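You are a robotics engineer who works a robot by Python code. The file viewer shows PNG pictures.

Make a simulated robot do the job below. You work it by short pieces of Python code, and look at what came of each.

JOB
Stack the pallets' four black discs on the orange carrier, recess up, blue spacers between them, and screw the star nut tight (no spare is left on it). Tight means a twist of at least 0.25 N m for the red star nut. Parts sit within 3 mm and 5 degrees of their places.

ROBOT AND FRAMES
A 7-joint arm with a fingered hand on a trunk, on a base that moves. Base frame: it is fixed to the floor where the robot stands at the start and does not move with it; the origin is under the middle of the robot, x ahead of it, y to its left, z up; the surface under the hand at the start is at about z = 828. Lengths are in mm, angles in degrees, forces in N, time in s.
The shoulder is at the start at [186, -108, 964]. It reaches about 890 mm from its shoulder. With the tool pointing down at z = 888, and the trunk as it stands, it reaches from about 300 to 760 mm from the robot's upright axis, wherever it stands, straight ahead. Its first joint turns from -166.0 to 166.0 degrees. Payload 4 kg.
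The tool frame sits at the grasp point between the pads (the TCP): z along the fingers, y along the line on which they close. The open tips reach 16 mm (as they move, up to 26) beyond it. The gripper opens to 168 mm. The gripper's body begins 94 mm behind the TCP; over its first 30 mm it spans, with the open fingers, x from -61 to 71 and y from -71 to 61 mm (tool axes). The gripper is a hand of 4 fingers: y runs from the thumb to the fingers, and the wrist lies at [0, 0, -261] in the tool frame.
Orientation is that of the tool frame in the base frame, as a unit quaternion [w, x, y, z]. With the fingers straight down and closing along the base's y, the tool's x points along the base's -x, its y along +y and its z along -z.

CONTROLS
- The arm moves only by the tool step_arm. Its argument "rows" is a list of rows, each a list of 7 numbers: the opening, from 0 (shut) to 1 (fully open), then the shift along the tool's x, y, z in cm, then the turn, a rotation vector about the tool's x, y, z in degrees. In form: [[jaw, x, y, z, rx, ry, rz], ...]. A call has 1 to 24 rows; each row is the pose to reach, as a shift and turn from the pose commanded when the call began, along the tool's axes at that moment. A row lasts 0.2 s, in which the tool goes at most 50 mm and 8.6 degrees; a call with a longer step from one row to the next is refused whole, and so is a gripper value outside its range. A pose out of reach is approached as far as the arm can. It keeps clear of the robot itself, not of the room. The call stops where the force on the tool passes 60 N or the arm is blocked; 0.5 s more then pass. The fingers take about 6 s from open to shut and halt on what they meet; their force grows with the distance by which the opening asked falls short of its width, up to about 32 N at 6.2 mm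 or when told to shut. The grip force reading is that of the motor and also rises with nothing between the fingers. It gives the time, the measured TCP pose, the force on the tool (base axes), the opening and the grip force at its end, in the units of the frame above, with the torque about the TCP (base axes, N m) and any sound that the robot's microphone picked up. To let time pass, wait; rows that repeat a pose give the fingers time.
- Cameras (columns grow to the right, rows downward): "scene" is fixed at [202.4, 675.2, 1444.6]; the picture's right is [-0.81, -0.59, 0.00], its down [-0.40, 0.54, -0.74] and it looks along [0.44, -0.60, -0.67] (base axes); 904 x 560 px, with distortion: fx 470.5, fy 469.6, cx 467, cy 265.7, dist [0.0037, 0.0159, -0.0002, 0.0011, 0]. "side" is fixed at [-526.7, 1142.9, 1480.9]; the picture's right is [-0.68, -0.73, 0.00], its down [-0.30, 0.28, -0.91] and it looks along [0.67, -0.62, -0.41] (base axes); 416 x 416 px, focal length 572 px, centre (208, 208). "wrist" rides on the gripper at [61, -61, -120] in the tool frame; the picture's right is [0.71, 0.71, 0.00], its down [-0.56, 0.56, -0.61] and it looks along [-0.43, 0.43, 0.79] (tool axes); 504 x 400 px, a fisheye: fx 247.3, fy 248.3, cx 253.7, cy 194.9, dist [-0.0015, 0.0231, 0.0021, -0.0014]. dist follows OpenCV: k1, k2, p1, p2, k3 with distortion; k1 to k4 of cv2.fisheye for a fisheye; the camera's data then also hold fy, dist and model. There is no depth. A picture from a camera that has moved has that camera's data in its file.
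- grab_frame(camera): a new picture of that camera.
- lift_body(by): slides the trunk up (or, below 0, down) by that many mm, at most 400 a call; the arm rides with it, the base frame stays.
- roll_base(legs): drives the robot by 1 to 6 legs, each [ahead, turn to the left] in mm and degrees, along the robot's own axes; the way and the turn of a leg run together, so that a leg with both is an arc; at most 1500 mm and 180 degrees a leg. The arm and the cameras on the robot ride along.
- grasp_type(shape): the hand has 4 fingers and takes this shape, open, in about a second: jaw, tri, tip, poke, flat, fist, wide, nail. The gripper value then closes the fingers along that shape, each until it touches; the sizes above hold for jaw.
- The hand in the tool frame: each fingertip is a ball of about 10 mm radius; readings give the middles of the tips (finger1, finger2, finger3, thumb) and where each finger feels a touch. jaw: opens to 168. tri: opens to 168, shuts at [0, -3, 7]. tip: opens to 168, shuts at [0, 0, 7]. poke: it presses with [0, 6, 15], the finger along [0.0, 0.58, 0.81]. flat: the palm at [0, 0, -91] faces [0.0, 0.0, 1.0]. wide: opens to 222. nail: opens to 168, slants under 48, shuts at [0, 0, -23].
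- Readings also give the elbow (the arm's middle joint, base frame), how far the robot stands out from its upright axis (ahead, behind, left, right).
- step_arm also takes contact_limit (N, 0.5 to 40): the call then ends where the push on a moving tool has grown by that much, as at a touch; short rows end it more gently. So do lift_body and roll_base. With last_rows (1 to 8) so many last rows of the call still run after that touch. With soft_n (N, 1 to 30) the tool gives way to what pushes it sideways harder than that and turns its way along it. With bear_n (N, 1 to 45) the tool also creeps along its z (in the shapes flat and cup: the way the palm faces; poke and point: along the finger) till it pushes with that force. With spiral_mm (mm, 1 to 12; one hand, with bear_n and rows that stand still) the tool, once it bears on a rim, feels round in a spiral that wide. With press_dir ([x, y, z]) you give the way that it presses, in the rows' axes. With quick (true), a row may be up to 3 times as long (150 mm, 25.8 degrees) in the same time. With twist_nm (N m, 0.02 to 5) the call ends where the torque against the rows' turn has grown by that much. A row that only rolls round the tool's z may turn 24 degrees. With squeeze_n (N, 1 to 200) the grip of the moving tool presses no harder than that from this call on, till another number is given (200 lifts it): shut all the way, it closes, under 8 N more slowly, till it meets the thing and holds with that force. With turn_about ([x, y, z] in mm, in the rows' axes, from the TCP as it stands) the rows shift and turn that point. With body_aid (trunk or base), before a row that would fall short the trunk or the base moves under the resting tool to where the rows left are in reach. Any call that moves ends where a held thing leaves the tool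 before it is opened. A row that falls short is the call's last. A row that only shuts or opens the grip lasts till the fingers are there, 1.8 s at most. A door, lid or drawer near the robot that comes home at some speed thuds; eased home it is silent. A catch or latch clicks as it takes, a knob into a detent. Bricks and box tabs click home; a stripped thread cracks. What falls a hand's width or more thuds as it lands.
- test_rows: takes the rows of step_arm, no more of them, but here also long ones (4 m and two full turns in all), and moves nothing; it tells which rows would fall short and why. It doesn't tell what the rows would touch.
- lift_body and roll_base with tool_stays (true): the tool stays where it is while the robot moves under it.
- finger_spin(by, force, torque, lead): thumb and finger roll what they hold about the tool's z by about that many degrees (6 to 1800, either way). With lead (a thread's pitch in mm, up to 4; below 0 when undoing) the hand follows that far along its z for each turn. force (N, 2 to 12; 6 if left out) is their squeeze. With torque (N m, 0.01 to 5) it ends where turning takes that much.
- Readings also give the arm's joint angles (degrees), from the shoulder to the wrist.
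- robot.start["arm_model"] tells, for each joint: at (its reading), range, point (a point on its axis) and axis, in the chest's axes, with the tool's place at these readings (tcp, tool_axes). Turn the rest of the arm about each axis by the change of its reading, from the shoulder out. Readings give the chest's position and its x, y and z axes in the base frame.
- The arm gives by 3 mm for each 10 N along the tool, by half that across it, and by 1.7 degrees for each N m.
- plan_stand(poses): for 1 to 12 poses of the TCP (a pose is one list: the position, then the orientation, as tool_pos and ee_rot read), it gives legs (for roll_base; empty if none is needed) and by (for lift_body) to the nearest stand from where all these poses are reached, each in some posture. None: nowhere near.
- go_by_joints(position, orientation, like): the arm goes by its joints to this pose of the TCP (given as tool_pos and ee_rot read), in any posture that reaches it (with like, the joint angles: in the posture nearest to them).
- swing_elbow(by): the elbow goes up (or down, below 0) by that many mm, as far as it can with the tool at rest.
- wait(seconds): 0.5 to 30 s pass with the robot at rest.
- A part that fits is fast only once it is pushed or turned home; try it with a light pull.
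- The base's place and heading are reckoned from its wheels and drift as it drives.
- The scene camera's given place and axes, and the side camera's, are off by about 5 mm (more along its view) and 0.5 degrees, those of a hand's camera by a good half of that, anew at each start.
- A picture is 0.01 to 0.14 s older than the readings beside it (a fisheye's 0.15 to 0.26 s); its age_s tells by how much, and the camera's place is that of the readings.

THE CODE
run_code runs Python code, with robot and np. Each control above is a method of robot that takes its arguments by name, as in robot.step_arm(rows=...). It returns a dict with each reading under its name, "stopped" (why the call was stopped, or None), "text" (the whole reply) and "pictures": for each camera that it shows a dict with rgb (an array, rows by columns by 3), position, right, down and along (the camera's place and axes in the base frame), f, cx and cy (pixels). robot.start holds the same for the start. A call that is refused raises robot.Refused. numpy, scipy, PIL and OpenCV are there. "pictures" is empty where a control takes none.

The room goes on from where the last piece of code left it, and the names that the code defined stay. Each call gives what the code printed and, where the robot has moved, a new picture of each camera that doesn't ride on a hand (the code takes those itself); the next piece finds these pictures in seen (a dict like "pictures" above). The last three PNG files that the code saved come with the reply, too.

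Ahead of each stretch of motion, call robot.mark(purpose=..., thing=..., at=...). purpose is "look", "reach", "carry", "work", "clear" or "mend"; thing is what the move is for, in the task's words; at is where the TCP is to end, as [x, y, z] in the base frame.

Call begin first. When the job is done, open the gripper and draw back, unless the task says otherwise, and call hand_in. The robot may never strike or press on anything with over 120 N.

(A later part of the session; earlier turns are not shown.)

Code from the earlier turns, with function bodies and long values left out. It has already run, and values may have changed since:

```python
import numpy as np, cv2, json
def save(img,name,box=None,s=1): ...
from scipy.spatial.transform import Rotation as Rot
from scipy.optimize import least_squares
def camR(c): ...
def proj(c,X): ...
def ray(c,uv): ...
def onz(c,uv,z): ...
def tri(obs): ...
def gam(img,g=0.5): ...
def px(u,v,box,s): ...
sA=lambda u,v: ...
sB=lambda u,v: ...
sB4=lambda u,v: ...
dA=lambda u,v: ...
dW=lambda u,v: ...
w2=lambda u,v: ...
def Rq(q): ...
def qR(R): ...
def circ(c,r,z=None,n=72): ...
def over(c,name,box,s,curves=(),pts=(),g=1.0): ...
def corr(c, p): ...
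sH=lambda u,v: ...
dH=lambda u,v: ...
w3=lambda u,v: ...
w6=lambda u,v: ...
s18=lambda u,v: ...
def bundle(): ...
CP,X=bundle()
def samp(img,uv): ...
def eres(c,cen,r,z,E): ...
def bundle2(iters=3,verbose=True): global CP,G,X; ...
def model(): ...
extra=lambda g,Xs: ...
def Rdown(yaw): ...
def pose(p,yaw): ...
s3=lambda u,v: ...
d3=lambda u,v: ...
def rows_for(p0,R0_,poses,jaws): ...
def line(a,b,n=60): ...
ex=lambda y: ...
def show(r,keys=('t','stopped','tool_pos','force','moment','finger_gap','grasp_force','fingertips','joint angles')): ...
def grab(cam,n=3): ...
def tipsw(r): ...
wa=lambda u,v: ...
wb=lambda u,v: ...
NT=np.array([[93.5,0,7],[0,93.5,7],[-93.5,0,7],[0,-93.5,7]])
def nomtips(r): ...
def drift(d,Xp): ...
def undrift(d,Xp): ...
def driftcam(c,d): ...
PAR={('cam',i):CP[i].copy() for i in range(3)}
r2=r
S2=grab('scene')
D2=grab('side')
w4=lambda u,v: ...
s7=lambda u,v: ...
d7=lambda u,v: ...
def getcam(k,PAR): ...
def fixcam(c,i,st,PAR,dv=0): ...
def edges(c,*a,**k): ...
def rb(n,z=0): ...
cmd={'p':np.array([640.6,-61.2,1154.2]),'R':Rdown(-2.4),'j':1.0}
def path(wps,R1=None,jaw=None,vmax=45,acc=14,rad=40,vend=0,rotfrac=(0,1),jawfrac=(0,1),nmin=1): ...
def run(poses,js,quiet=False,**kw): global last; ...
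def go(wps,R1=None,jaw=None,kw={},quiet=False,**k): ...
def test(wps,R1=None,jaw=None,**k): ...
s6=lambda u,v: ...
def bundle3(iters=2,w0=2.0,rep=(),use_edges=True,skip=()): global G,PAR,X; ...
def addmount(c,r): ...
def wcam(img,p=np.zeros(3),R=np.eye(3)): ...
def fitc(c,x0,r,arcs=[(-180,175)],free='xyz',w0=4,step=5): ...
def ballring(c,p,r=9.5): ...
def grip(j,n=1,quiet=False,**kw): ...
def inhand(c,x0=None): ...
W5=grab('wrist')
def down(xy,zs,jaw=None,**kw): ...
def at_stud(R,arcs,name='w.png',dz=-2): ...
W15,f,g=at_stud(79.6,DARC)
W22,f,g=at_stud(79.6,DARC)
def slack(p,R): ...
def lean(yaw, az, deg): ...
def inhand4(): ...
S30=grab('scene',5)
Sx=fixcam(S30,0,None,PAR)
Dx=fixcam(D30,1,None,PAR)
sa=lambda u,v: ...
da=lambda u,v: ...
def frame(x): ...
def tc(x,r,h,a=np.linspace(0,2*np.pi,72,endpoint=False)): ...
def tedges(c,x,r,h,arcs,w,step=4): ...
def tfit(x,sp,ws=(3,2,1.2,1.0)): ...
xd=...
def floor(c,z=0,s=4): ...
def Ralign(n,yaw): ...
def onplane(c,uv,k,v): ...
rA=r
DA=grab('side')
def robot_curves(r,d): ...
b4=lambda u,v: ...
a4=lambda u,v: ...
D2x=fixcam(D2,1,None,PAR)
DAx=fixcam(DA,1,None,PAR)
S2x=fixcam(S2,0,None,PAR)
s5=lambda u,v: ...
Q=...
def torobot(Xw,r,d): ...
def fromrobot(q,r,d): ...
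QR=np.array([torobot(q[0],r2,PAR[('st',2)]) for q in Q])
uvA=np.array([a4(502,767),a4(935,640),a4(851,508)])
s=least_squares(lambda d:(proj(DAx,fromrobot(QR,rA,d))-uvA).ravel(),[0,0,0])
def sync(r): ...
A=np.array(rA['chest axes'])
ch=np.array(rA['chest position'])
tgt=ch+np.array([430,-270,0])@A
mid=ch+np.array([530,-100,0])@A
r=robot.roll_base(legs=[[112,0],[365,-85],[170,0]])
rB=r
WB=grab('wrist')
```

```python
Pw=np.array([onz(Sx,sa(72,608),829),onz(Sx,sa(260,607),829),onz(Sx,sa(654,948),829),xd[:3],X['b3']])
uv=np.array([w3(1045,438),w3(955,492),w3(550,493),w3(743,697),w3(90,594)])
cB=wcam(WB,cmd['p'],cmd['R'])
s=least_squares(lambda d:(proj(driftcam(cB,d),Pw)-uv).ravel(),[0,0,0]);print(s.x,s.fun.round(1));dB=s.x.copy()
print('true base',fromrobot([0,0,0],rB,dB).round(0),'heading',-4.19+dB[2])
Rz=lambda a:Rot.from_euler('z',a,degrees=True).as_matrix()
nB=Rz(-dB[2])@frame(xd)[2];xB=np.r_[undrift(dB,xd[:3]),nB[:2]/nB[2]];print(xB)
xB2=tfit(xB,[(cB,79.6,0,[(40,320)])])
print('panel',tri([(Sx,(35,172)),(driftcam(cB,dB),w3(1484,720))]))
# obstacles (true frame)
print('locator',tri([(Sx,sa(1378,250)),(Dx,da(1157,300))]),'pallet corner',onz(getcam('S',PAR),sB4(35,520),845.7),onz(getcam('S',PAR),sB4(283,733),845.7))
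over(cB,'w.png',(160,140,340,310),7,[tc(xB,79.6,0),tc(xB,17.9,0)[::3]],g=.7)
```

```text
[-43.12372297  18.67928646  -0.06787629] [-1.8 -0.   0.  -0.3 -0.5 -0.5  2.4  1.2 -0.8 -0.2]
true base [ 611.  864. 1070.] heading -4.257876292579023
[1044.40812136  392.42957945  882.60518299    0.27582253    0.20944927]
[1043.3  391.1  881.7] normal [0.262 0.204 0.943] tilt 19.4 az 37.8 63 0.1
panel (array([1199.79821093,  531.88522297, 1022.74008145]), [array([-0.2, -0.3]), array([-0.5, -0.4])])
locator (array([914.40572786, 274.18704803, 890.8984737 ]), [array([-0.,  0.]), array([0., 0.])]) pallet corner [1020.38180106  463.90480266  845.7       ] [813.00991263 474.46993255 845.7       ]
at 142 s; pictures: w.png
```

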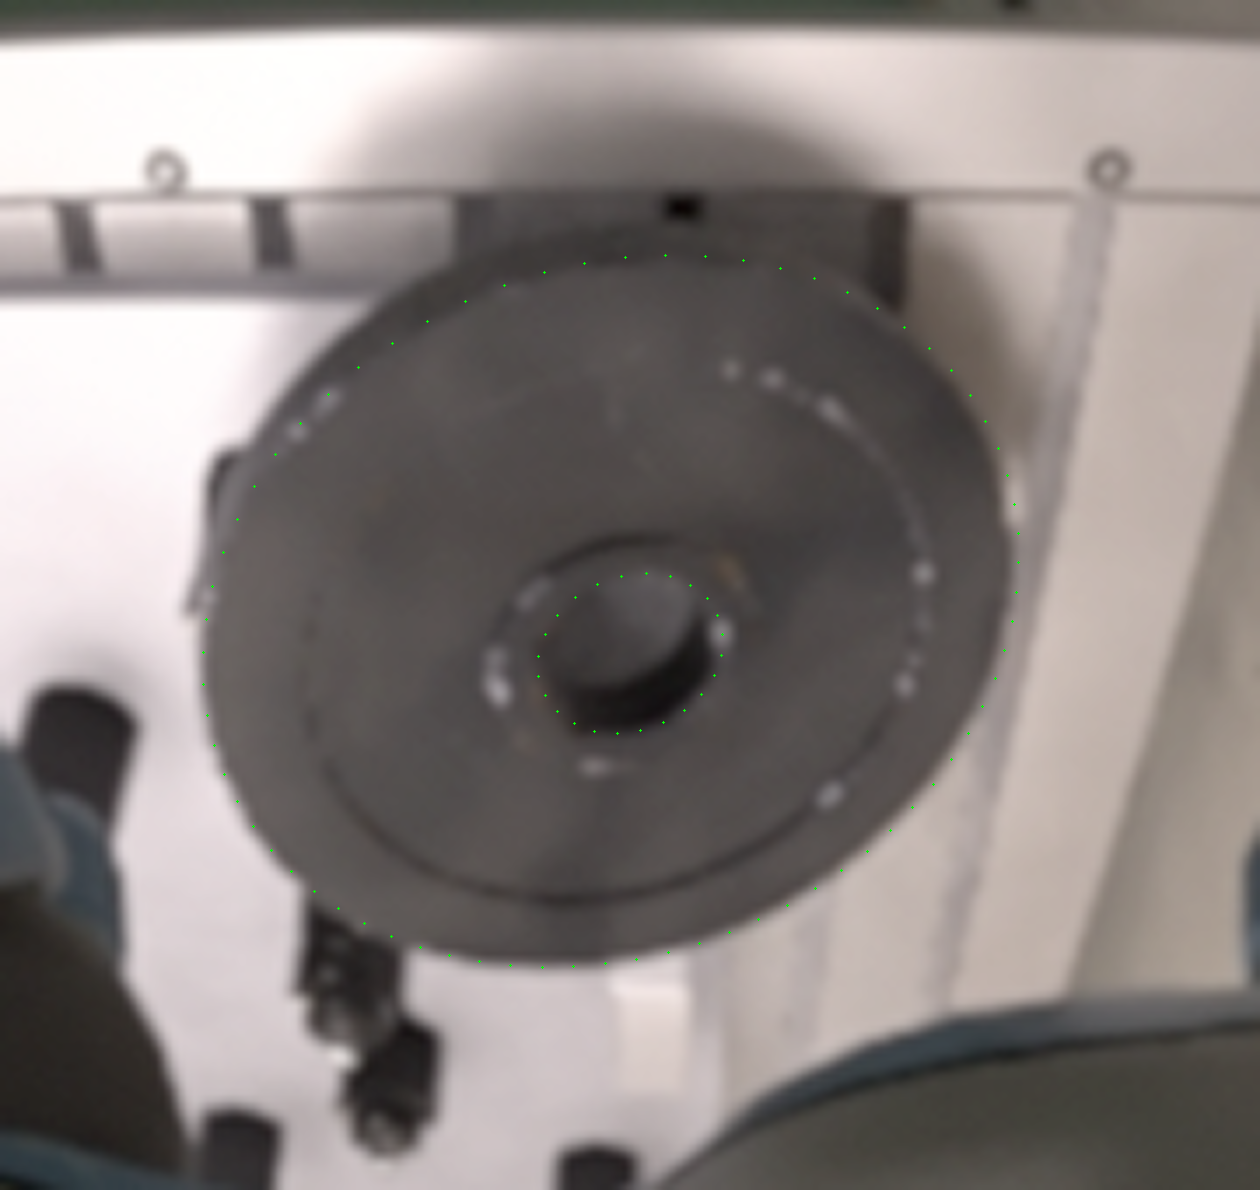

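```python
nB=frame(xB2)[2];RB=Ralign(nB,-142)
for t in NT: 
    q=RB@t;print(round(np.degrees(np.arctan2(q[1],q[0]))),end=' ')
pre=xB2[:3]+36*nB
wps=[pre+[12,30,45],pre]
ps,js=path(wps,RB,jaw=180/222,rad=50,vmax=30,acc=9,rotfrac=(0,.8))
t=robot.test_rows(rows=rows_for(cmd['p'],cmd['R'],ps+[(xB2[:3]-3*nB,RB)],js+[js[-1]]))['text'];print(len(ps),t)
print([round(min((p+R@np.array(q)-xB2[:3])@nB for q in [(105,0,5),(-105,0,5),(0,105,5),(0,-105,5)])) for p,R in ps])
assert t.startswith('every')
robot.mark(purpose='mend',thing='fourth black disc',at=[float(v) for v in xB2[:3]])
r=run(ps,js)
WC=grab('wrist');SC=grab('scene');cC=wcam(WC,cmd['p'],cmd['R'])
xC=tfit(xB2,[(cC,79.6,0,[(-180,176)])])
over(cC,'w.png',(60,0,460,300),3,[tc(xC,79.6,0),tc(xC,17.9,0)[::3]],g=.7)
save(gam(SC['rgb'],.6),'a.png',(40,130,300,340),5)
```

```text
38 -53 -142 129 9 every row is in reach
fingertips at the last pose, as now bent (base frame): [[1125.0, 456.0, 847.0], [1111.0, 306.0, 882.0], [963.0, 329.0, 919.0], [977.0, 478.0, 883.0]]
[96, 95, 91, 85, 76, 62, 48, 36, 31]
t: 144.5
tool_pos: [1053.2, 399.2, 915.8]
ee_rot: [0.052, 0.932, 0.321, -0.16]
force: [-0.6, 0.6, -0.2]
moment: [0.02, 0.01, -0.01]
finger_gap: 162.4
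grasp_force: 0.0
fingertips: [[94.3, 0.2, 5.3], [0.1, 95.2, 5.3], [-93.7, -0.3, 5.1], [-0.9, -97.3, 4.3]]
joint angles: [35.3, -0.3, 27.2, 97.2, 34.3, 55.4, -15.8]
elbow: [957.3, 638.4, 1284.7]
joints allow a turn about the tool's z of: [250.0, -160.0]
chest position: [652.8, 845.3, 1069.8]
   cmd [1052.8  398.4  915.7] err [0.4 0.8 0.1] [ 0.24  0.14 -0.04] F [-0.6, 0.6, -0.2]
[1044.5  390.9  883.4] normal [0.269 0.201 0.942] tilt 19.6 az 36.8 81 0.12
at 145 s; pictures: scene, side, w.png, a.png
```

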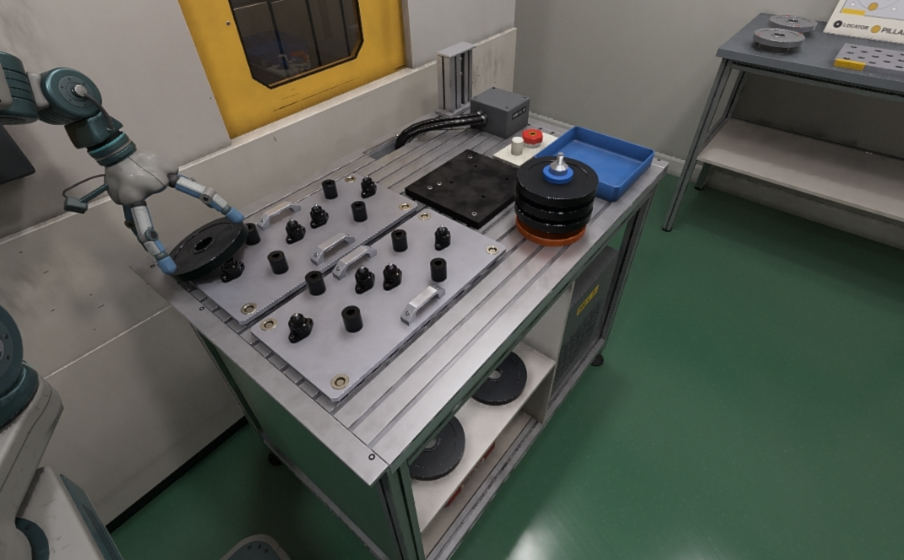

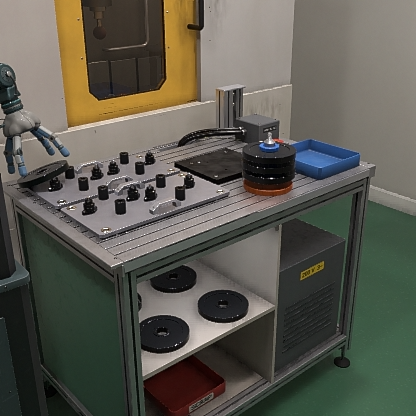

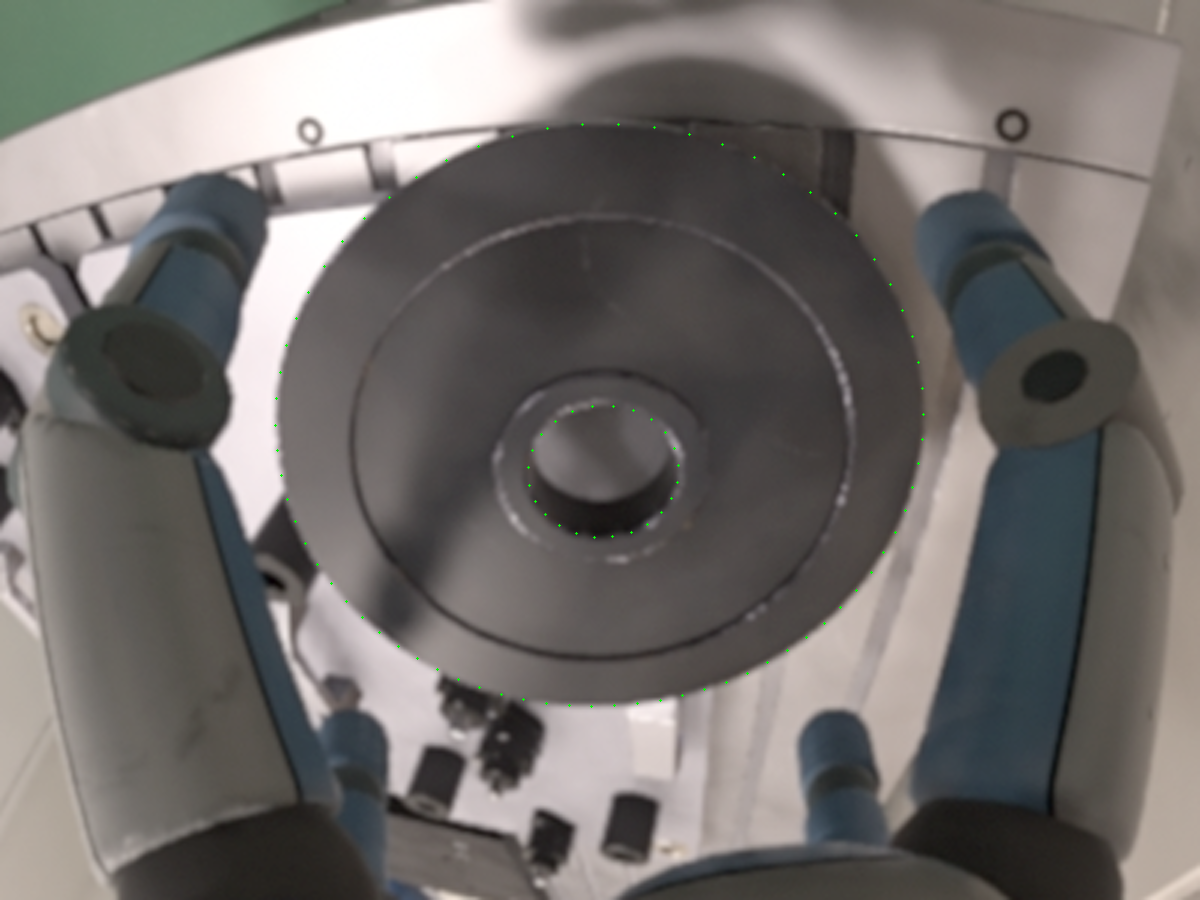

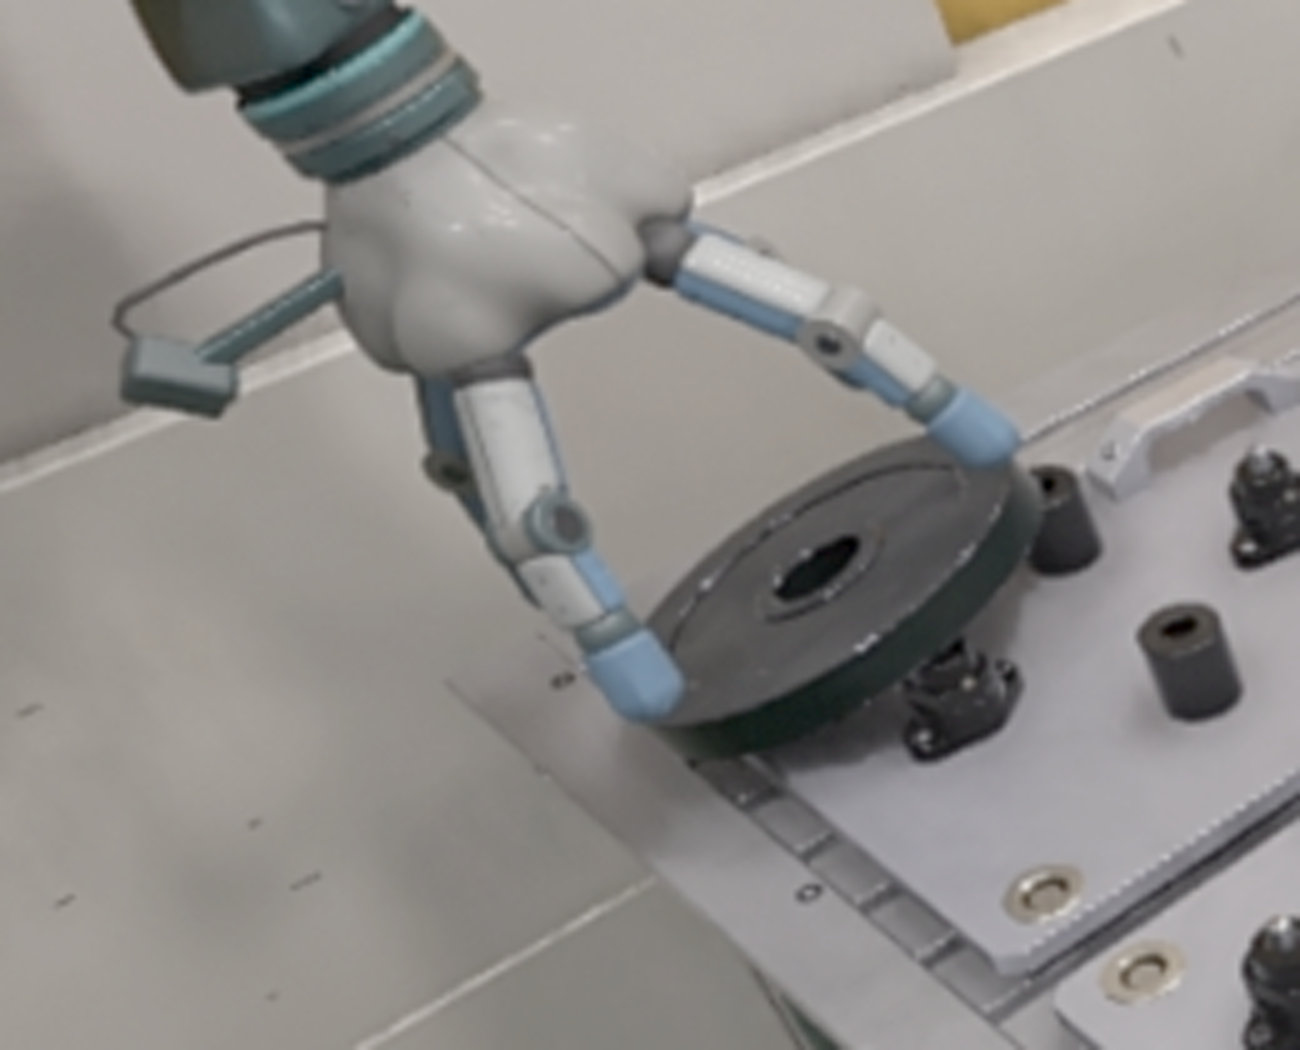

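```python
bias=Rdown(-54).T@np.array([0.8,-0.75,-1.3])
nC=(frame(xC)[2]+nB);nC/=np.linalg.norm(nC);RC=Ralign(nC,-142)
top=xC[:3]-RC@bias;print(top)
hs=[30,23,16,9,4,1,-1,-2.5,-3.5]
r=run([(top+h*nC,RC) for h in hs],[176/222]*len(hs),contact_limit=4)
WD=grab('wrist');cD=wcam(WD,cmd['p'],cmd['R'])
def disc_tool(Wn,x0=(0,0,2,0,0)):
    c=wcam(Wn,np.zeros(3),Rdown(-54));x=tfit(x0,[(c,79.6,0,[(-32,32),(96,108),(125,142),(160,200),(250,264)]),(c,17.9,0,[(140,220)])],ws=(4,2,1.2));return c,x
c,x=disc_tool(WD)
over(c,'w.png',(60,0,460,300),3,[tc(x,79.6,0),tc(x,17.9,0)[::3]],g=.7)
save(gam(grab('scene')['rgb'],.6),'a.png',(100,150,300,330),6)
```

```text
[1045.51072741  391.90782501  884.28075092]
t: 146.9
tool_pos: [1043.9, 390.2, 880.9]
ee_rot: [0.052, 0.932, 0.321, -0.16]
force: [-0.1, -0.1, 0.7]
moment: [0.02, 0.02, 0.0]
finger_gap: 175.7
grasp_force: 0.0
fingertips: [[97.5, -0.5, 4.3], [0.0, 97.1, 5.0], [-96.5, 0.3, 5.5], [0.3, -96.6, 5.1]]
joint angles: [36.1, 1.0, 30.3, 99.8, 30.1, 49.9, -12.4]
elbow: [962.3, 625.6, 1276.4]
joints allow a turn about the tool's z of: [250.0, -160.0]
chest position: [652.9, 845.3, 1069.8]
   cmd [1044.6  391.2  881. ] err [-0.7 -1.  -0.1] [ 0.15 -0.04 -0.01] F [-0.1, -0.1, 0.7]
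[-0.6 -0.6  0. ] normal [ 0.002 -0.006  1.   ] tilt 0.3 az -67.1 57 0.17
at 147 s; pictures: scene, side, w.png, a.png
```

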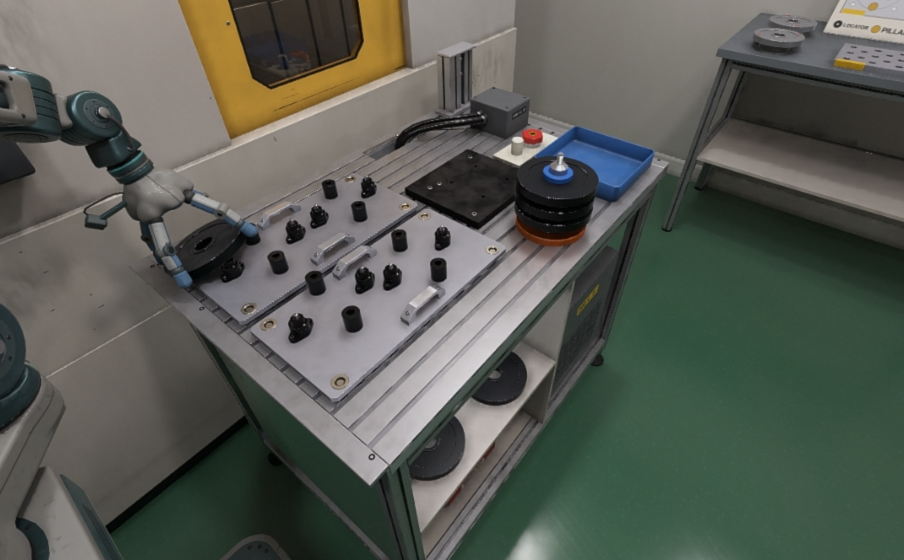

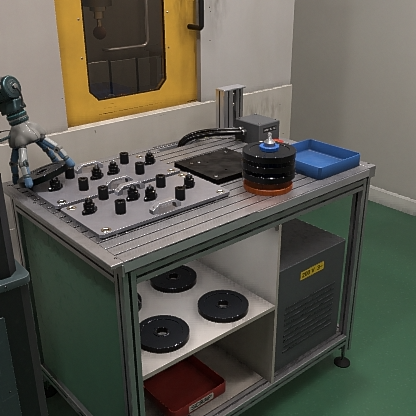

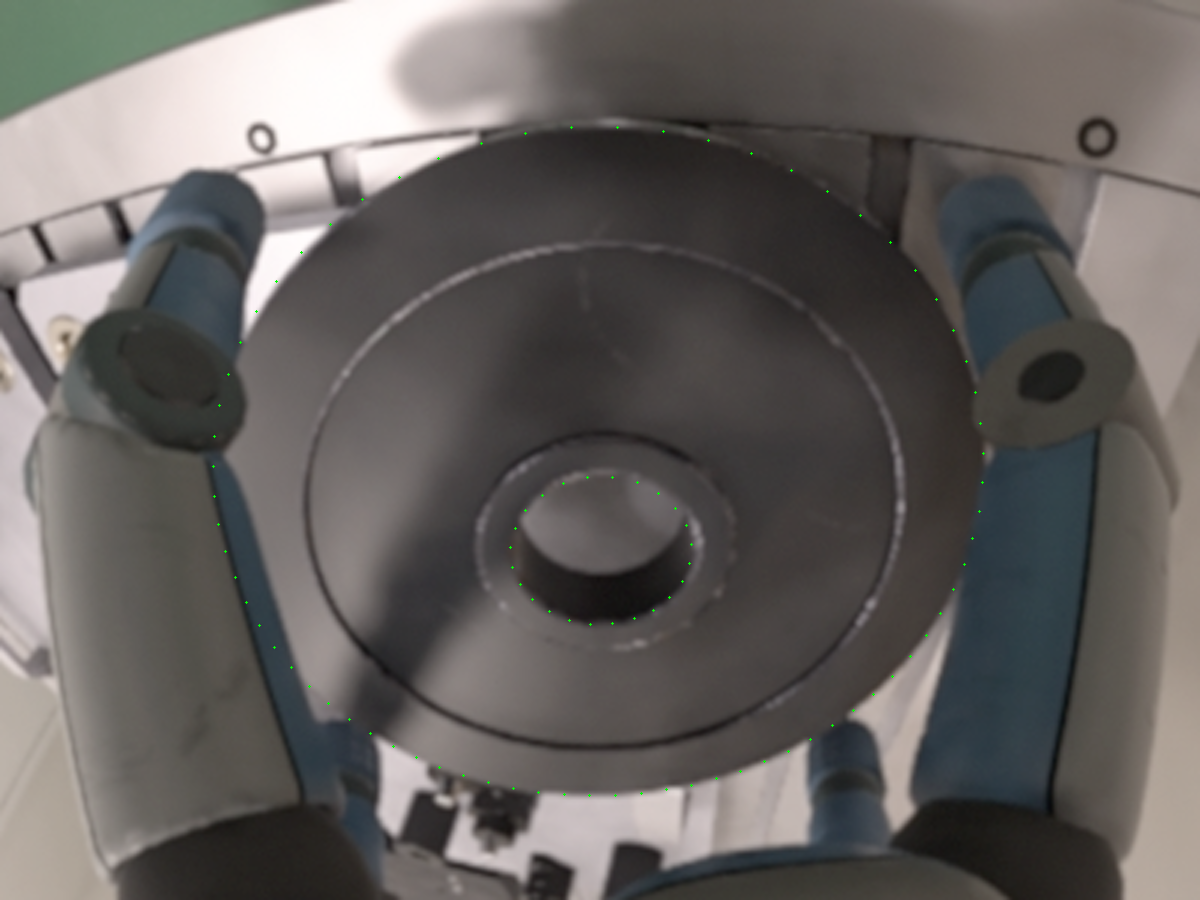

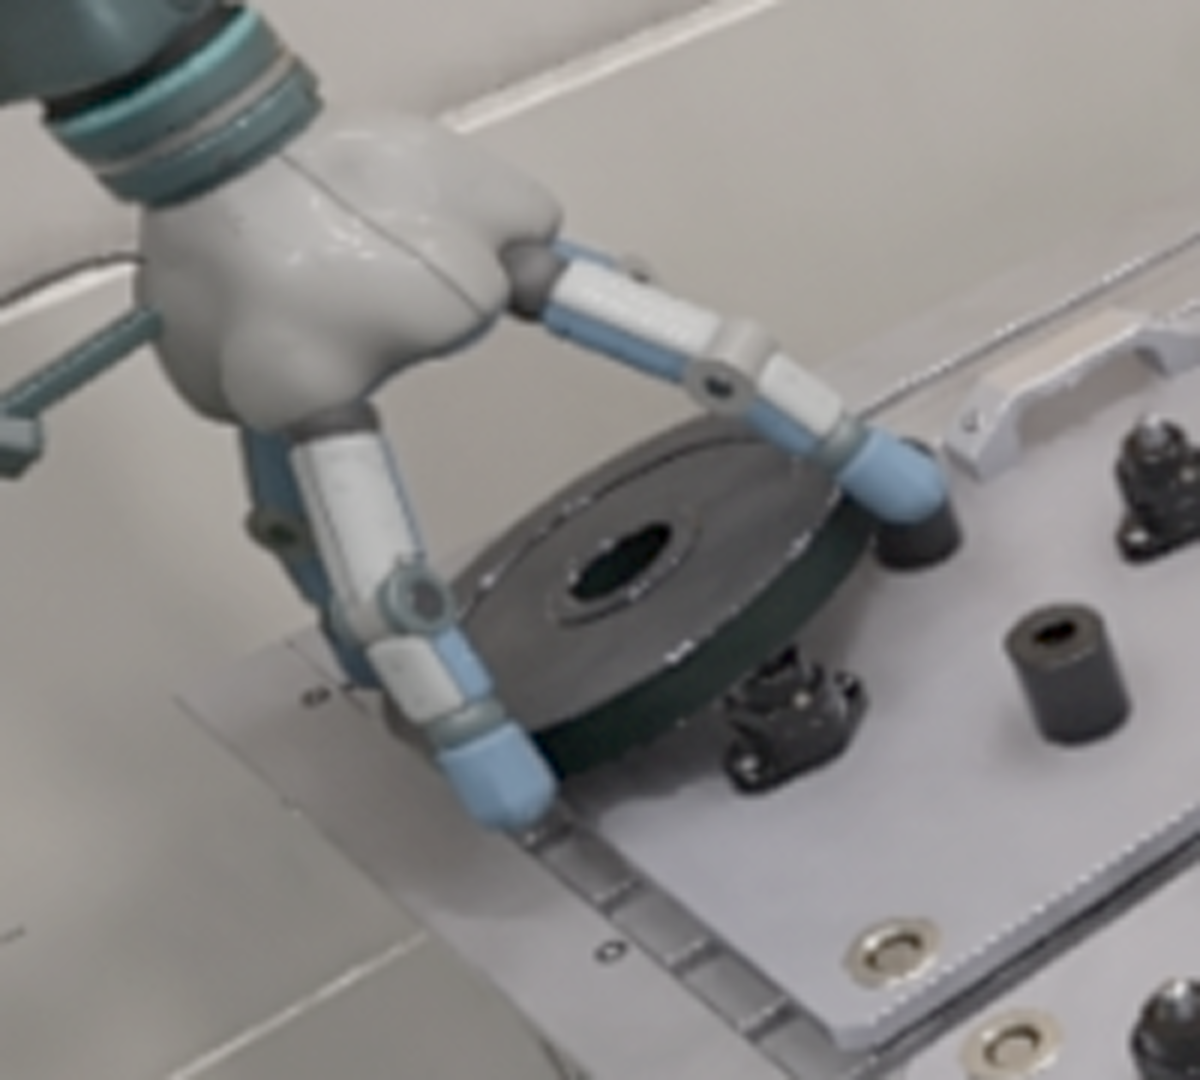

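```python
refs=[disc_tool(w)[1] for w in (W5,W15,W22)];ref=np.mean(refs,0)
dl=np.r_[(x-ref)[:2],0];print('lateral',dl)
p0=cmd['p']+RC@(Rdown(-54).T@dl)
r=run([(p0-h*nC,RC) for h in (1,2,3)],[176/222]*3,contact_limit=3,quiet=True)
r=grip(0,2,squeeze_n=200)
WE=grab('wrist');c,xE=disc_tool(WE)
over(c,'w.png',(60,0,460,300),3,[tc(xE,79.6,0),tc(xE,17.9,0)[::3]],g=.7)
```

```text
[-1.4 -1.4 -4.8] normal [-0.252 -0.012  0.968] tilt 14.6 az -177.4 43 0.17
[ 0.1 -0.1 -1.1] normal [0.005 0.015 1.   ] tilt 0.9 az 71.6 45 0.18
[ 0.9 -1.  -1.2] normal [-0.005  0.002  1.   ] tilt 0.3 az 153.8 54 0.19
lateral [-0.42424254  0.23685795  0.        ]
   cmd [1044.  391.  878.] err [1.3 2.2 0.6] [ 0.21 -0.26 -0.1 ] F [-0.2, 0.3, -0.2]
t: 149.4
tool_pos: [1044.0, 391.9, 879.9]
ee_rot: [0.052, 0.933, 0.32, -0.159]
force: [-0.4, 2.9, 3.6]
mean force: [-0.02, 0.97, 1.21]
moment: [-0.07, 0.03, -0.05]
finger_gap: 162.3
grasp_force: 31.7
fingertips: [[89.1, 0.9, 7.1], [0.9, 88.0, 8.0], [-86.5, -0.3, 8.2], [0.3, -87.8, 7.4]]
touch: [[81.0, 0.3, -4.8], [-0.5, 79.4, -4.0], [-78.5, 0.9, -5.3], [0.4, -80.2, -4.7]]
joint angles: [36.1, 1.0, 30.4, 100.1, 30.0, 49.5, -12.1]
elbow: [963.5, 623.5, 1279.6]
joints allow a turn about the tool's z of: [250.0, -160.0]
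chest position: [652.7, 845.7, 1069.8]
   cmd [1044.  391.  878.] err [0.  0.9 1.9] [ 0.17 -0.17 -0.14] F [-0.4, 2.9, 3.6]
[ 0.2 -1.1  4. ] normal [0.011 0.004 1.   ] tilt 0.7 az 21.1 56 0.19
at 149 s; pictures: scene, side, w.png
```

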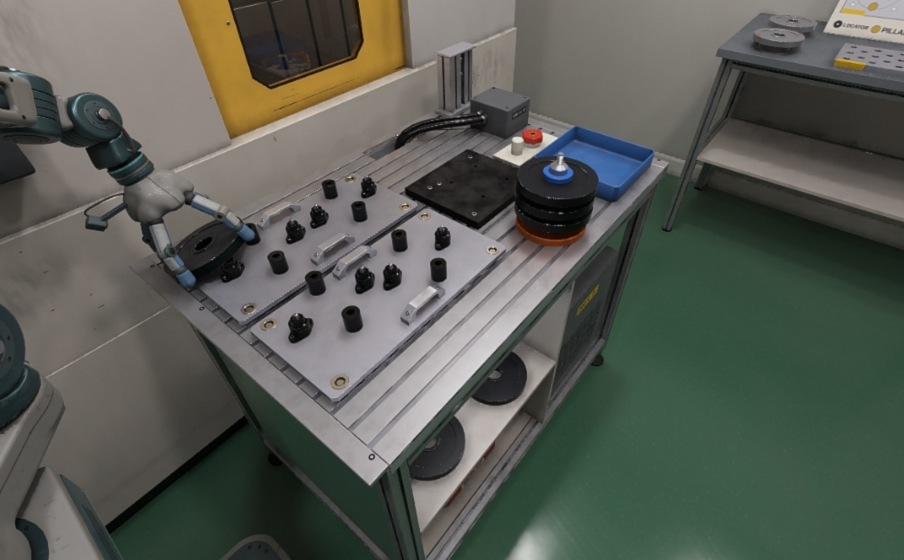

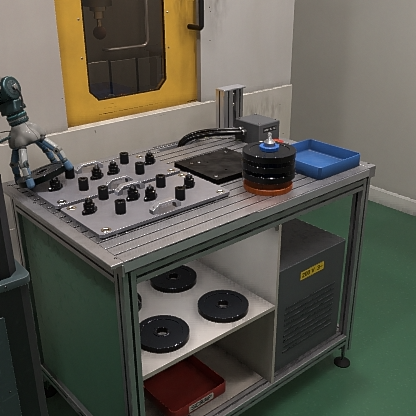

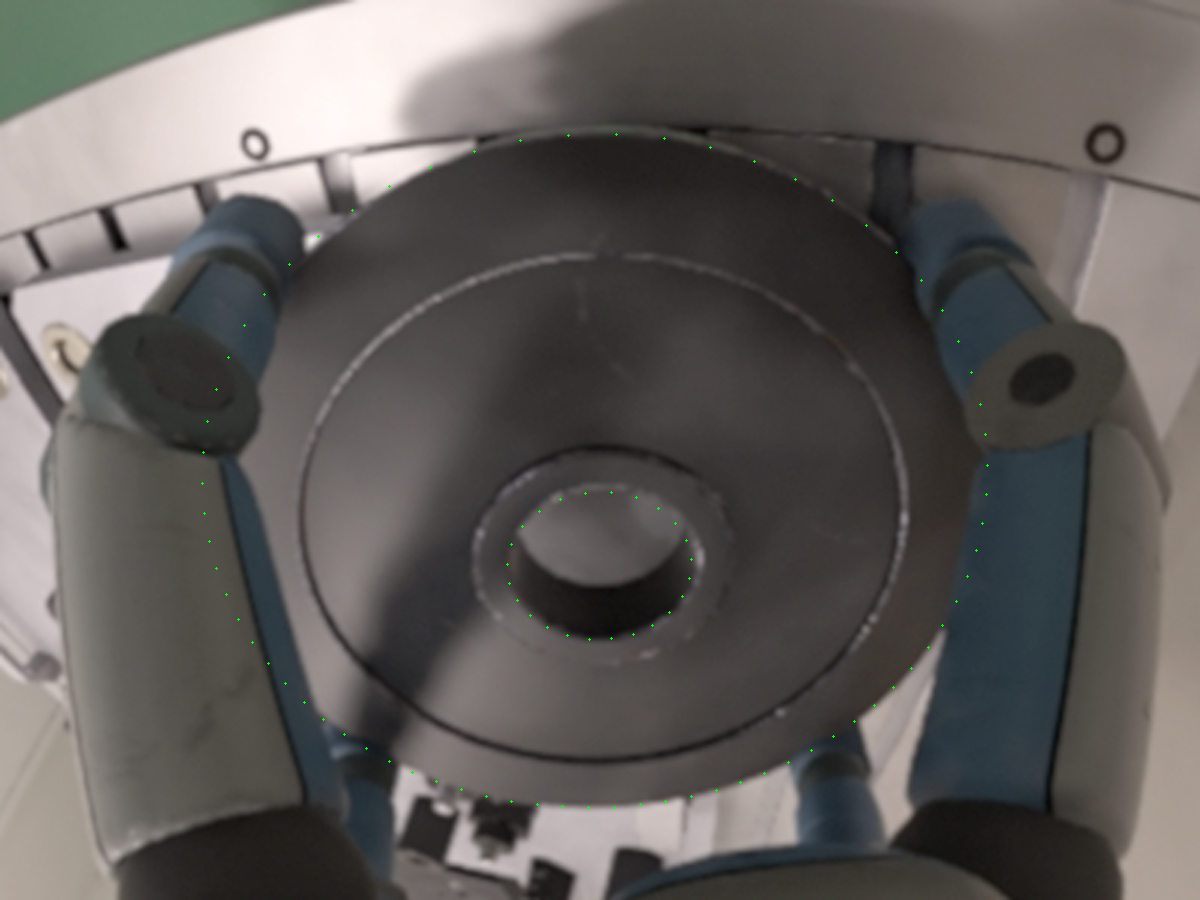

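```python
p0=cmd['p'].copy();pg=p0.copy()
hs=[1,2,3,4,5,6,6,6]
r=run([(p0+h*nC,RC) for h in hs],[0]*len(hs))
WF=grab('wrist');c,xF=disc_tool(WF,xE)
```

```text
t: 151.5
tool_pos: [1044.7, 392.7, 880.1]
ee_rot: [0.052, 0.932, 0.32, -0.158]
force: [-2.5, -0.2, -8.5]
mean force: [-2.56, -0.36, -8.22]
moment: [0.03, -0.06, 0.02]
finger_gap: 162.0
grasp_force: 32.0
fingertips: [[89.1, 0.9, 7.1], [0.9, 88.0, 8.0], [-86.5, -0.3, 8.2], [0.3, -87.8, 7.4]]
touch: [[81.3, -0.5, -3.8], [-0.5, 79.8, -3.2], [-78.5, -0.2, -2.8], [-0.4, -80.4, -2.5]]
joint angles: [36.0, 1.0, 30.1, 100.1, 29.9, 49.9, -12.3]
elbow: [960.3, 629.0, 1279.2]
joints allow a turn about the tool's z of: [250.0, -160.0]
chest position: [652.9, 844.9, 1069.8]
   cmd [1045.6  392.2  883.7] err [-0.9  0.5 -3.6] [ 0.21 -0.26 -0.1 ] F [-2.5, -0.2, -8.5]
[ 0.2 -1.1  2. ] normal [ 0.001 -0.006  1.   ] tilt 0.3 az -77.5 55 0.2
at 151 s; pictures: scene, side
```

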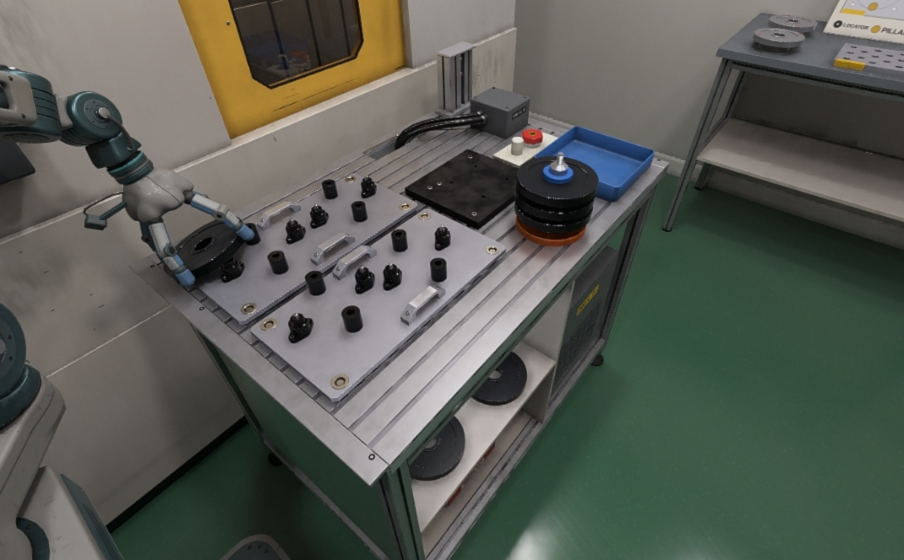

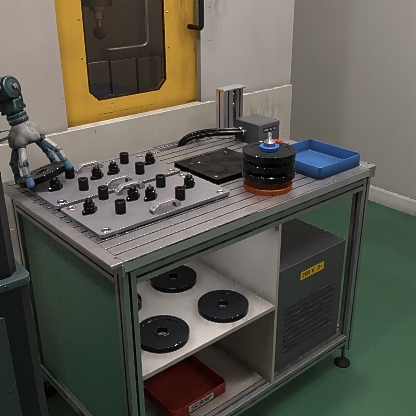

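```python
p0=cmd['p'].copy()
hs=[1,2,2.5,2.5,2.5]
r=run([(p0+np.array([0,0,h]),RC) for h in hs],[0]*len(hs))
WG=grab('wrist');c,xG=disc_tool(WG,xF)
SG=grab('scene',5)
def shift(a,b,box):
    A=cv2.cvtColor(a['rgb'],cv2.COLOR_RGB2GRAY)[box[1]:box[3],box[0]:box[2]].astype(np.float32);B=cv2.cvtColor(b['rgb'],cv2.COLOR_RGB2GRAY)[box[1]:box[3],box[0]:box[2]].astype(np.float32)
    M=np.eye(2,3,dtype=np.float32);_,M=cv2.findTransformECC(A,B,M,cv2.MOTION_TRANSLATION,(3,100,1e-6),None,1);return M[:,2].round(2)
print('disc hole shift in scene px',shift(S30,SG,(193,236,213,253)))
```

```text
t: 153.0
tool_pos: [1045.9, 392.5, 883.1]
ee_rot: [0.052, 0.931, 0.323, -0.162]
force: [-1.2, -1.7, -7.8]
mean force: [-1.58, -1.09, -7.69]
moment: [0.07, -0.07, 0.08]
finger_gap: 161.9
grasp_force: 32.6
fingertips: [[89.1, 0.9, 7.1], [0.9, 88.0, 8.0], [-85.6, -0.1, 7.9], [0.3, -87.8, 7.4]]
touch: [[81.0, 0.6, -1.1], [-0.3, 80.2, -2.1], [-77.7, 0.4, -3.1], [-0.2, -80.3, -1.6]]
joint angles: [35.9, 0.9, 29.9, 100.0, 30.6, 50.1, -12.7]
elbow: [962.0, 628.4, 1282.1]
joints allow a turn about the tool's z of: [250.0, -160.0]
chest position: [653.1, 844.8, 1069.8]
   cmd [1045.6  392.2  886.2] err [ 0.3  0.3 -3.1] [0.11 0.2  0.23] F [-1.2, -1.7, -7.8]
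[ 0.  -0.9  0.8] normal [-0.006  0.002  1.   ] tilt 0.4 az 162.3 56 0.22
disc hole shift in scene px [-0.83  0.1 ]
at 153 s; pictures: scene, side
```

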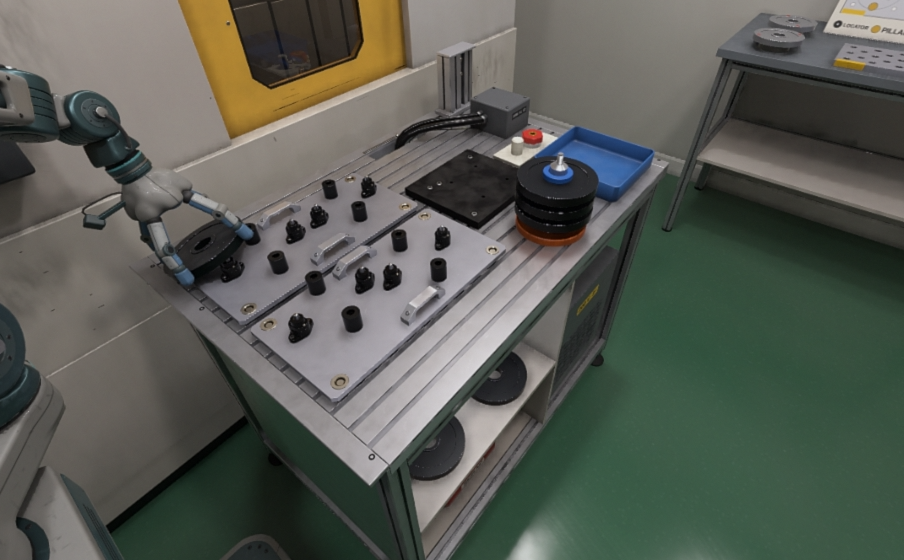

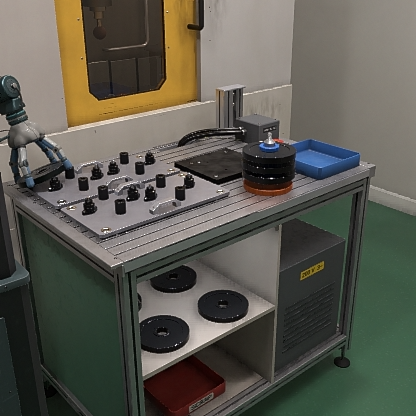

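```python
p1=pg+3.5*nC;p0=cmd['p'].copy()
r=run([(p0+(p1-p0)*f,RC) for f in (.33,.66,1)],[0]*3)
r=grip(184/222,2)
WH=grab('wrist');c,xH=disc_tool(WH,xG)
SH=grab('scene',5);print('disc hole shift in scene px',shift(S30,SH,(193,236,213,253)))
over(c,'w.png',(60,0,460,300),3,[tc(xH,79.6,0),tc(xH,17.9,0)[::3]],g=.7)
```

```text
t: 154.1
tool_pos: [1043.7, 393.3, 882.0]
ee_rot: [0.05, 0.932, 0.321, -0.159]
force: [0.3, 0.8, 0.4]
moment: [0.31, -0.15, 0.02]
finger_gap: 161.4
grasp_force: 31.9
fingertips: [[89.1, 0.9, 7.1], [0.9, 88.0, 8.0], [-85.6, -0.1, 7.9], [0.3, -88.4, 6.8]]
touch: [[81.6, -0.4, -1.6], [0.3, 79.9, -2.0], [-78.6, 0.6, -2.9], [-0.4, -80.6, -3.2]]
joint angles: [36.1, 1.0, 30.3, 99.6, 30.1, 50.3, -12.7]
elbow: [959.8, 627.7, 1278.3]
joints allow a turn about the tool's z of: [250.0, -160.0]
chest position: [652.8, 845.4, 1069.9]
   cmd [1044.9  391.7  881.3] err [-1.2  1.6  0.7] [ 0.4  -0.07 -0.04] F [0.3, 0.8, 0.4]
t: 155.5
tool_pos: [1043.4, 392.6, 881.4]
ee_rot: [0.053, 0.932, 0.32, -0.162]
force: [-0.5, 0.3, 0.9]
mean force: [-0.03, 0.47, 0.38]
moment: [0.03, -0.01, 0.03]
finger_gap: 184.9
grasp_force: 0.1
fingertips: [[102.2, -0.1, 2.5], [0.1, 101.5, 2.0], [-101.4, 0.5, 2.6], [0.5, -100.4, 2.4]]
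joint angles: [35.9, 0.9, 30.3, 99.9, 30.6, 49.8, -12.6]
elbow: [964.5, 627.4, 1278.1]
joints allow a turn about the tool's z of: [250.0, -160.0]
chest position: [652.8, 845.3, 1069.8]
   cmd [1044.9  391.7  881.3] err [-1.5  0.9  0.1] [-0.05  0.13 -0.11] F [-0.5, 0.3, 0.9]
[-0.4 -0.5  2. ] normal [ 0.008 -0.009  1.   ] tilt 0.7 az -49.8 55 0.23
disc hole shift in scene px [-0.47  0.43]
at 156 s; pictures: scene, side, w.png
```

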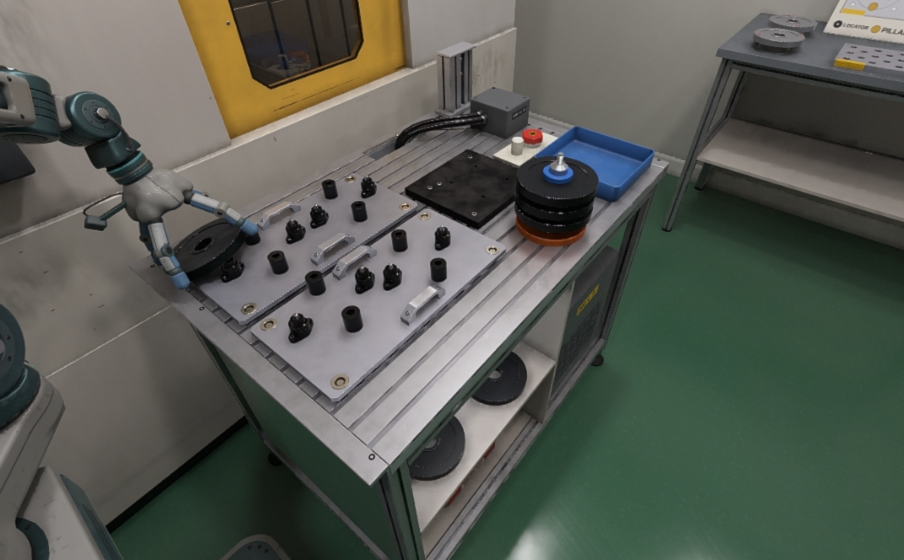

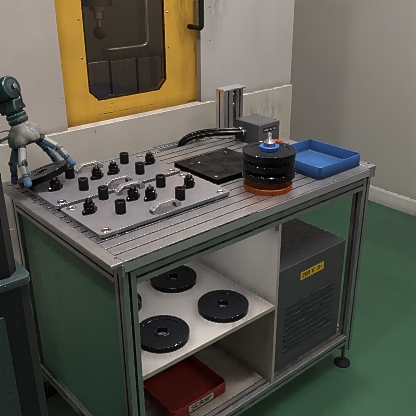

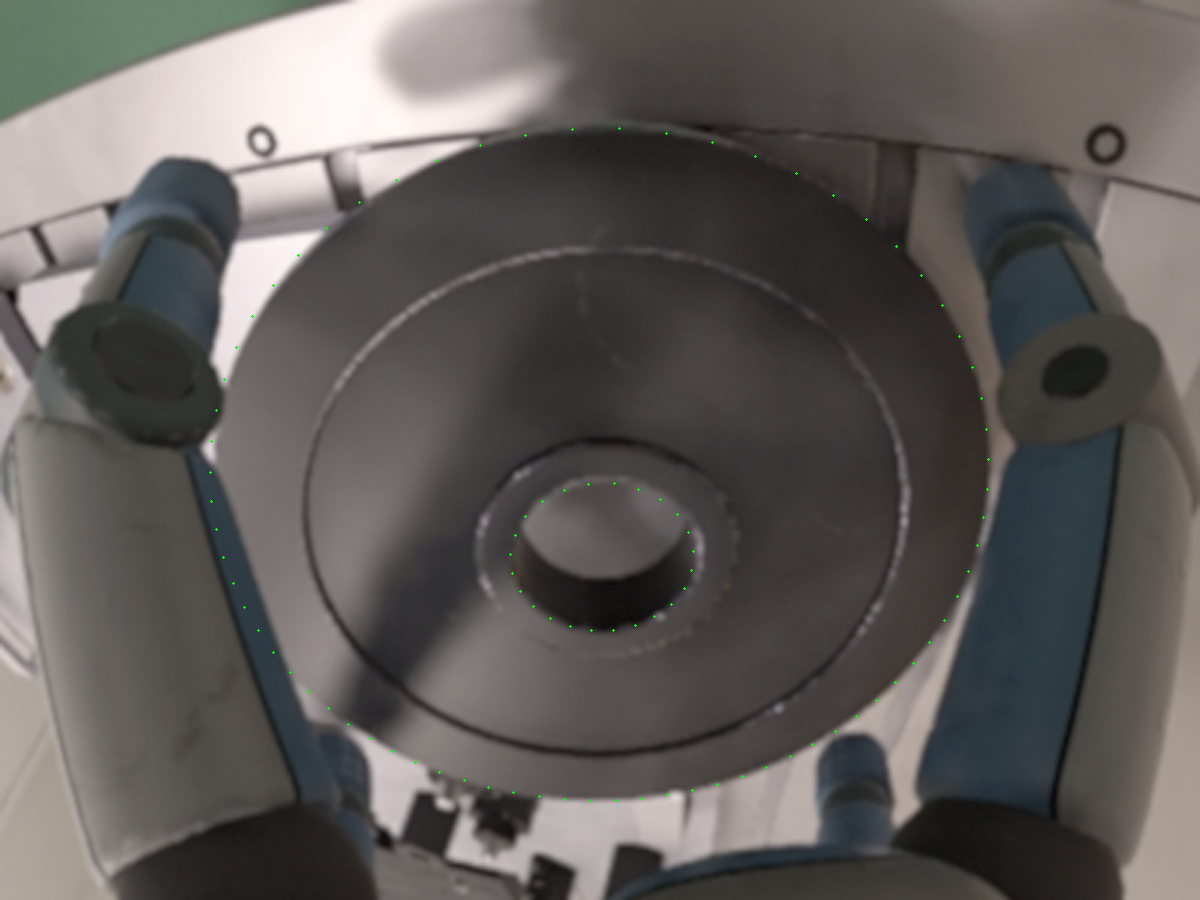

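```python
cH=wcam(WH,cmd['p'],cmd['R'])
xW=tfit(np.r_[cmd['p']+2*nC,nC[:2]/nC[2]],[(cH,79.6,0,[(-70,-25),(25,70),(96,108),(125,142),(160,200),(250,264)])],ws=(4,2,1.2))
nD=(frame(xW)[2]+2*nC);nD/=np.linalg.norm(nD);topD=xW[:3]-RC@bias;print(topD,nD)
def pinch(top,n,az=218,th=9.8,sm=48.3,dep=12.0):
    s=np.array([np.cos(np.radians(az)),np.sin(np.radians(az)),0]);s-=n*(s@n);s/=np.linalg.norm(s);t=np.radians(th)
    y=s*np.cos(t)-n*np.sin(t);z=-(n*np.cos(t)+s*np.sin(t));R=np.stack([np.cross(y,z),y,z],1)
    return top+sm*s-dep*n-6.2*z,R,s
pP,RP,sD=pinch(topD,nD);print(pP,RP.round(2))
r=go([cmd['p']+28*nC,cmd['p']+50*nC+14*sD+[0,0,6]],vmax=18,acc=6,rad=12,quiet=True)
r=robot.grasp_type(shape='tip');cmd['j']=1.0;print(r['finger_gap'],r['fingertips'])
ps,js=path([pP+58*nD,pP+34*nD],RP,jaw=76/168,rad=20,vmax=5,acc=3,rotfrac=(0,.85),jawfrac=(0,.85),nmin=17)
t=robot.test_rows(rows=rows_for(cmd['p'],cmd['R'],ps+[(pP,RP)],js+[js[-1]]))['text'];print(len(ps),t)
print([round(min((p+R@np.array(q)-topD)@nD for q in [(0,j*84+10,18),(0,-j*84-10,18),(124,0,0),(-124,0,0)])) for (p,R),j in zip(ps,js)])
assert t.startswith('every')
r=run(ps,js);rI=r
WI=grab('wrist');SI=grab('scene');cI=wcam(WI,cmd['p'],cmd['R'])
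x0=np.r_[topD+RP@bias,nD[:2]/nD[2]]
over(cI,'w.png',(0,0,504,330),3,[tc(x0,79.6,0),tc(x0,17.9,0)[::3]],g=.7)
save(gam(SI['rgb'],.6),'a.png',(100,120,330,330),6)
```

```text
[1045.5  392.2  882.7] normal [0.259 0.199 0.945] tilt 19.1 az 37.5 41 0.2
[1046.49051491  393.21541607  883.60122393] [0.26340057 0.20096966 0.94352071]
[1008.28331449  363.30952658  894.39431374] [[ 0.62 -0.78 -0.13]
 [-0.79 -0.61 -0.1 ]
 [-0.    0.17 -0.99]]
   cmd [1047.8  393.7  939.1] err [ 0.2  1.  -0.8] [0.01 0.03 0.01] F [-1.1, 0.5, -0.4]
168.1 [[121.1, 0.8, -11.0], [-0.2, 93.7, 6.9], [-119.5, 0.1, -10.4], [-0.5, -93.8, 7.3]]
17 every row is in reach
fingertips at the last pose, as now bent (base frame): [[1085.0, 269.0, 905.0], [935.0, 306.0, 903.0], [936.0, 460.0, 905.0], [1081.0, 421.0, 872.0]]
[34, 33, 32, 31, 30, 29, 28, 26, 24, 21, 19, 16, 13, 10, 7, 3, 2]
t: 161.8
tool_pos: [1017.6, 370.8, 927.2]
ee_rot: [0.072, 0.896, -0.437, -0.038]
force: [-0.4, 0.6, -0.5]
moment: [0.04, -0.04, 0.0]
finger_gap: 74.0
grasp_force: 0.1
fingertips: [[124.3, -0.2, -12.1], [-0.2, 46.6, 7.2], [-124.0, -0.5, -12.9], [0.0, -47.4, 6.8]]
joint angles: [28.5, 24.8, 25.0, 94.5, 18.1, 58.6, 68.9]
elbow: [929.9, 630.6, 1294.7]
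joints allow a turn about the tool's z of: [110.0, -250.0]
chest position: [652.9, 845.3, 1069.8]
   cmd [1017.2  370.1  926.5] err [0.4 0.7 0.7] [ 0.18 -0.13 -0.02] F [-0.4, 0.6, -0.5]
at 162 s; pictures: scene, side, w.png, a.png
```

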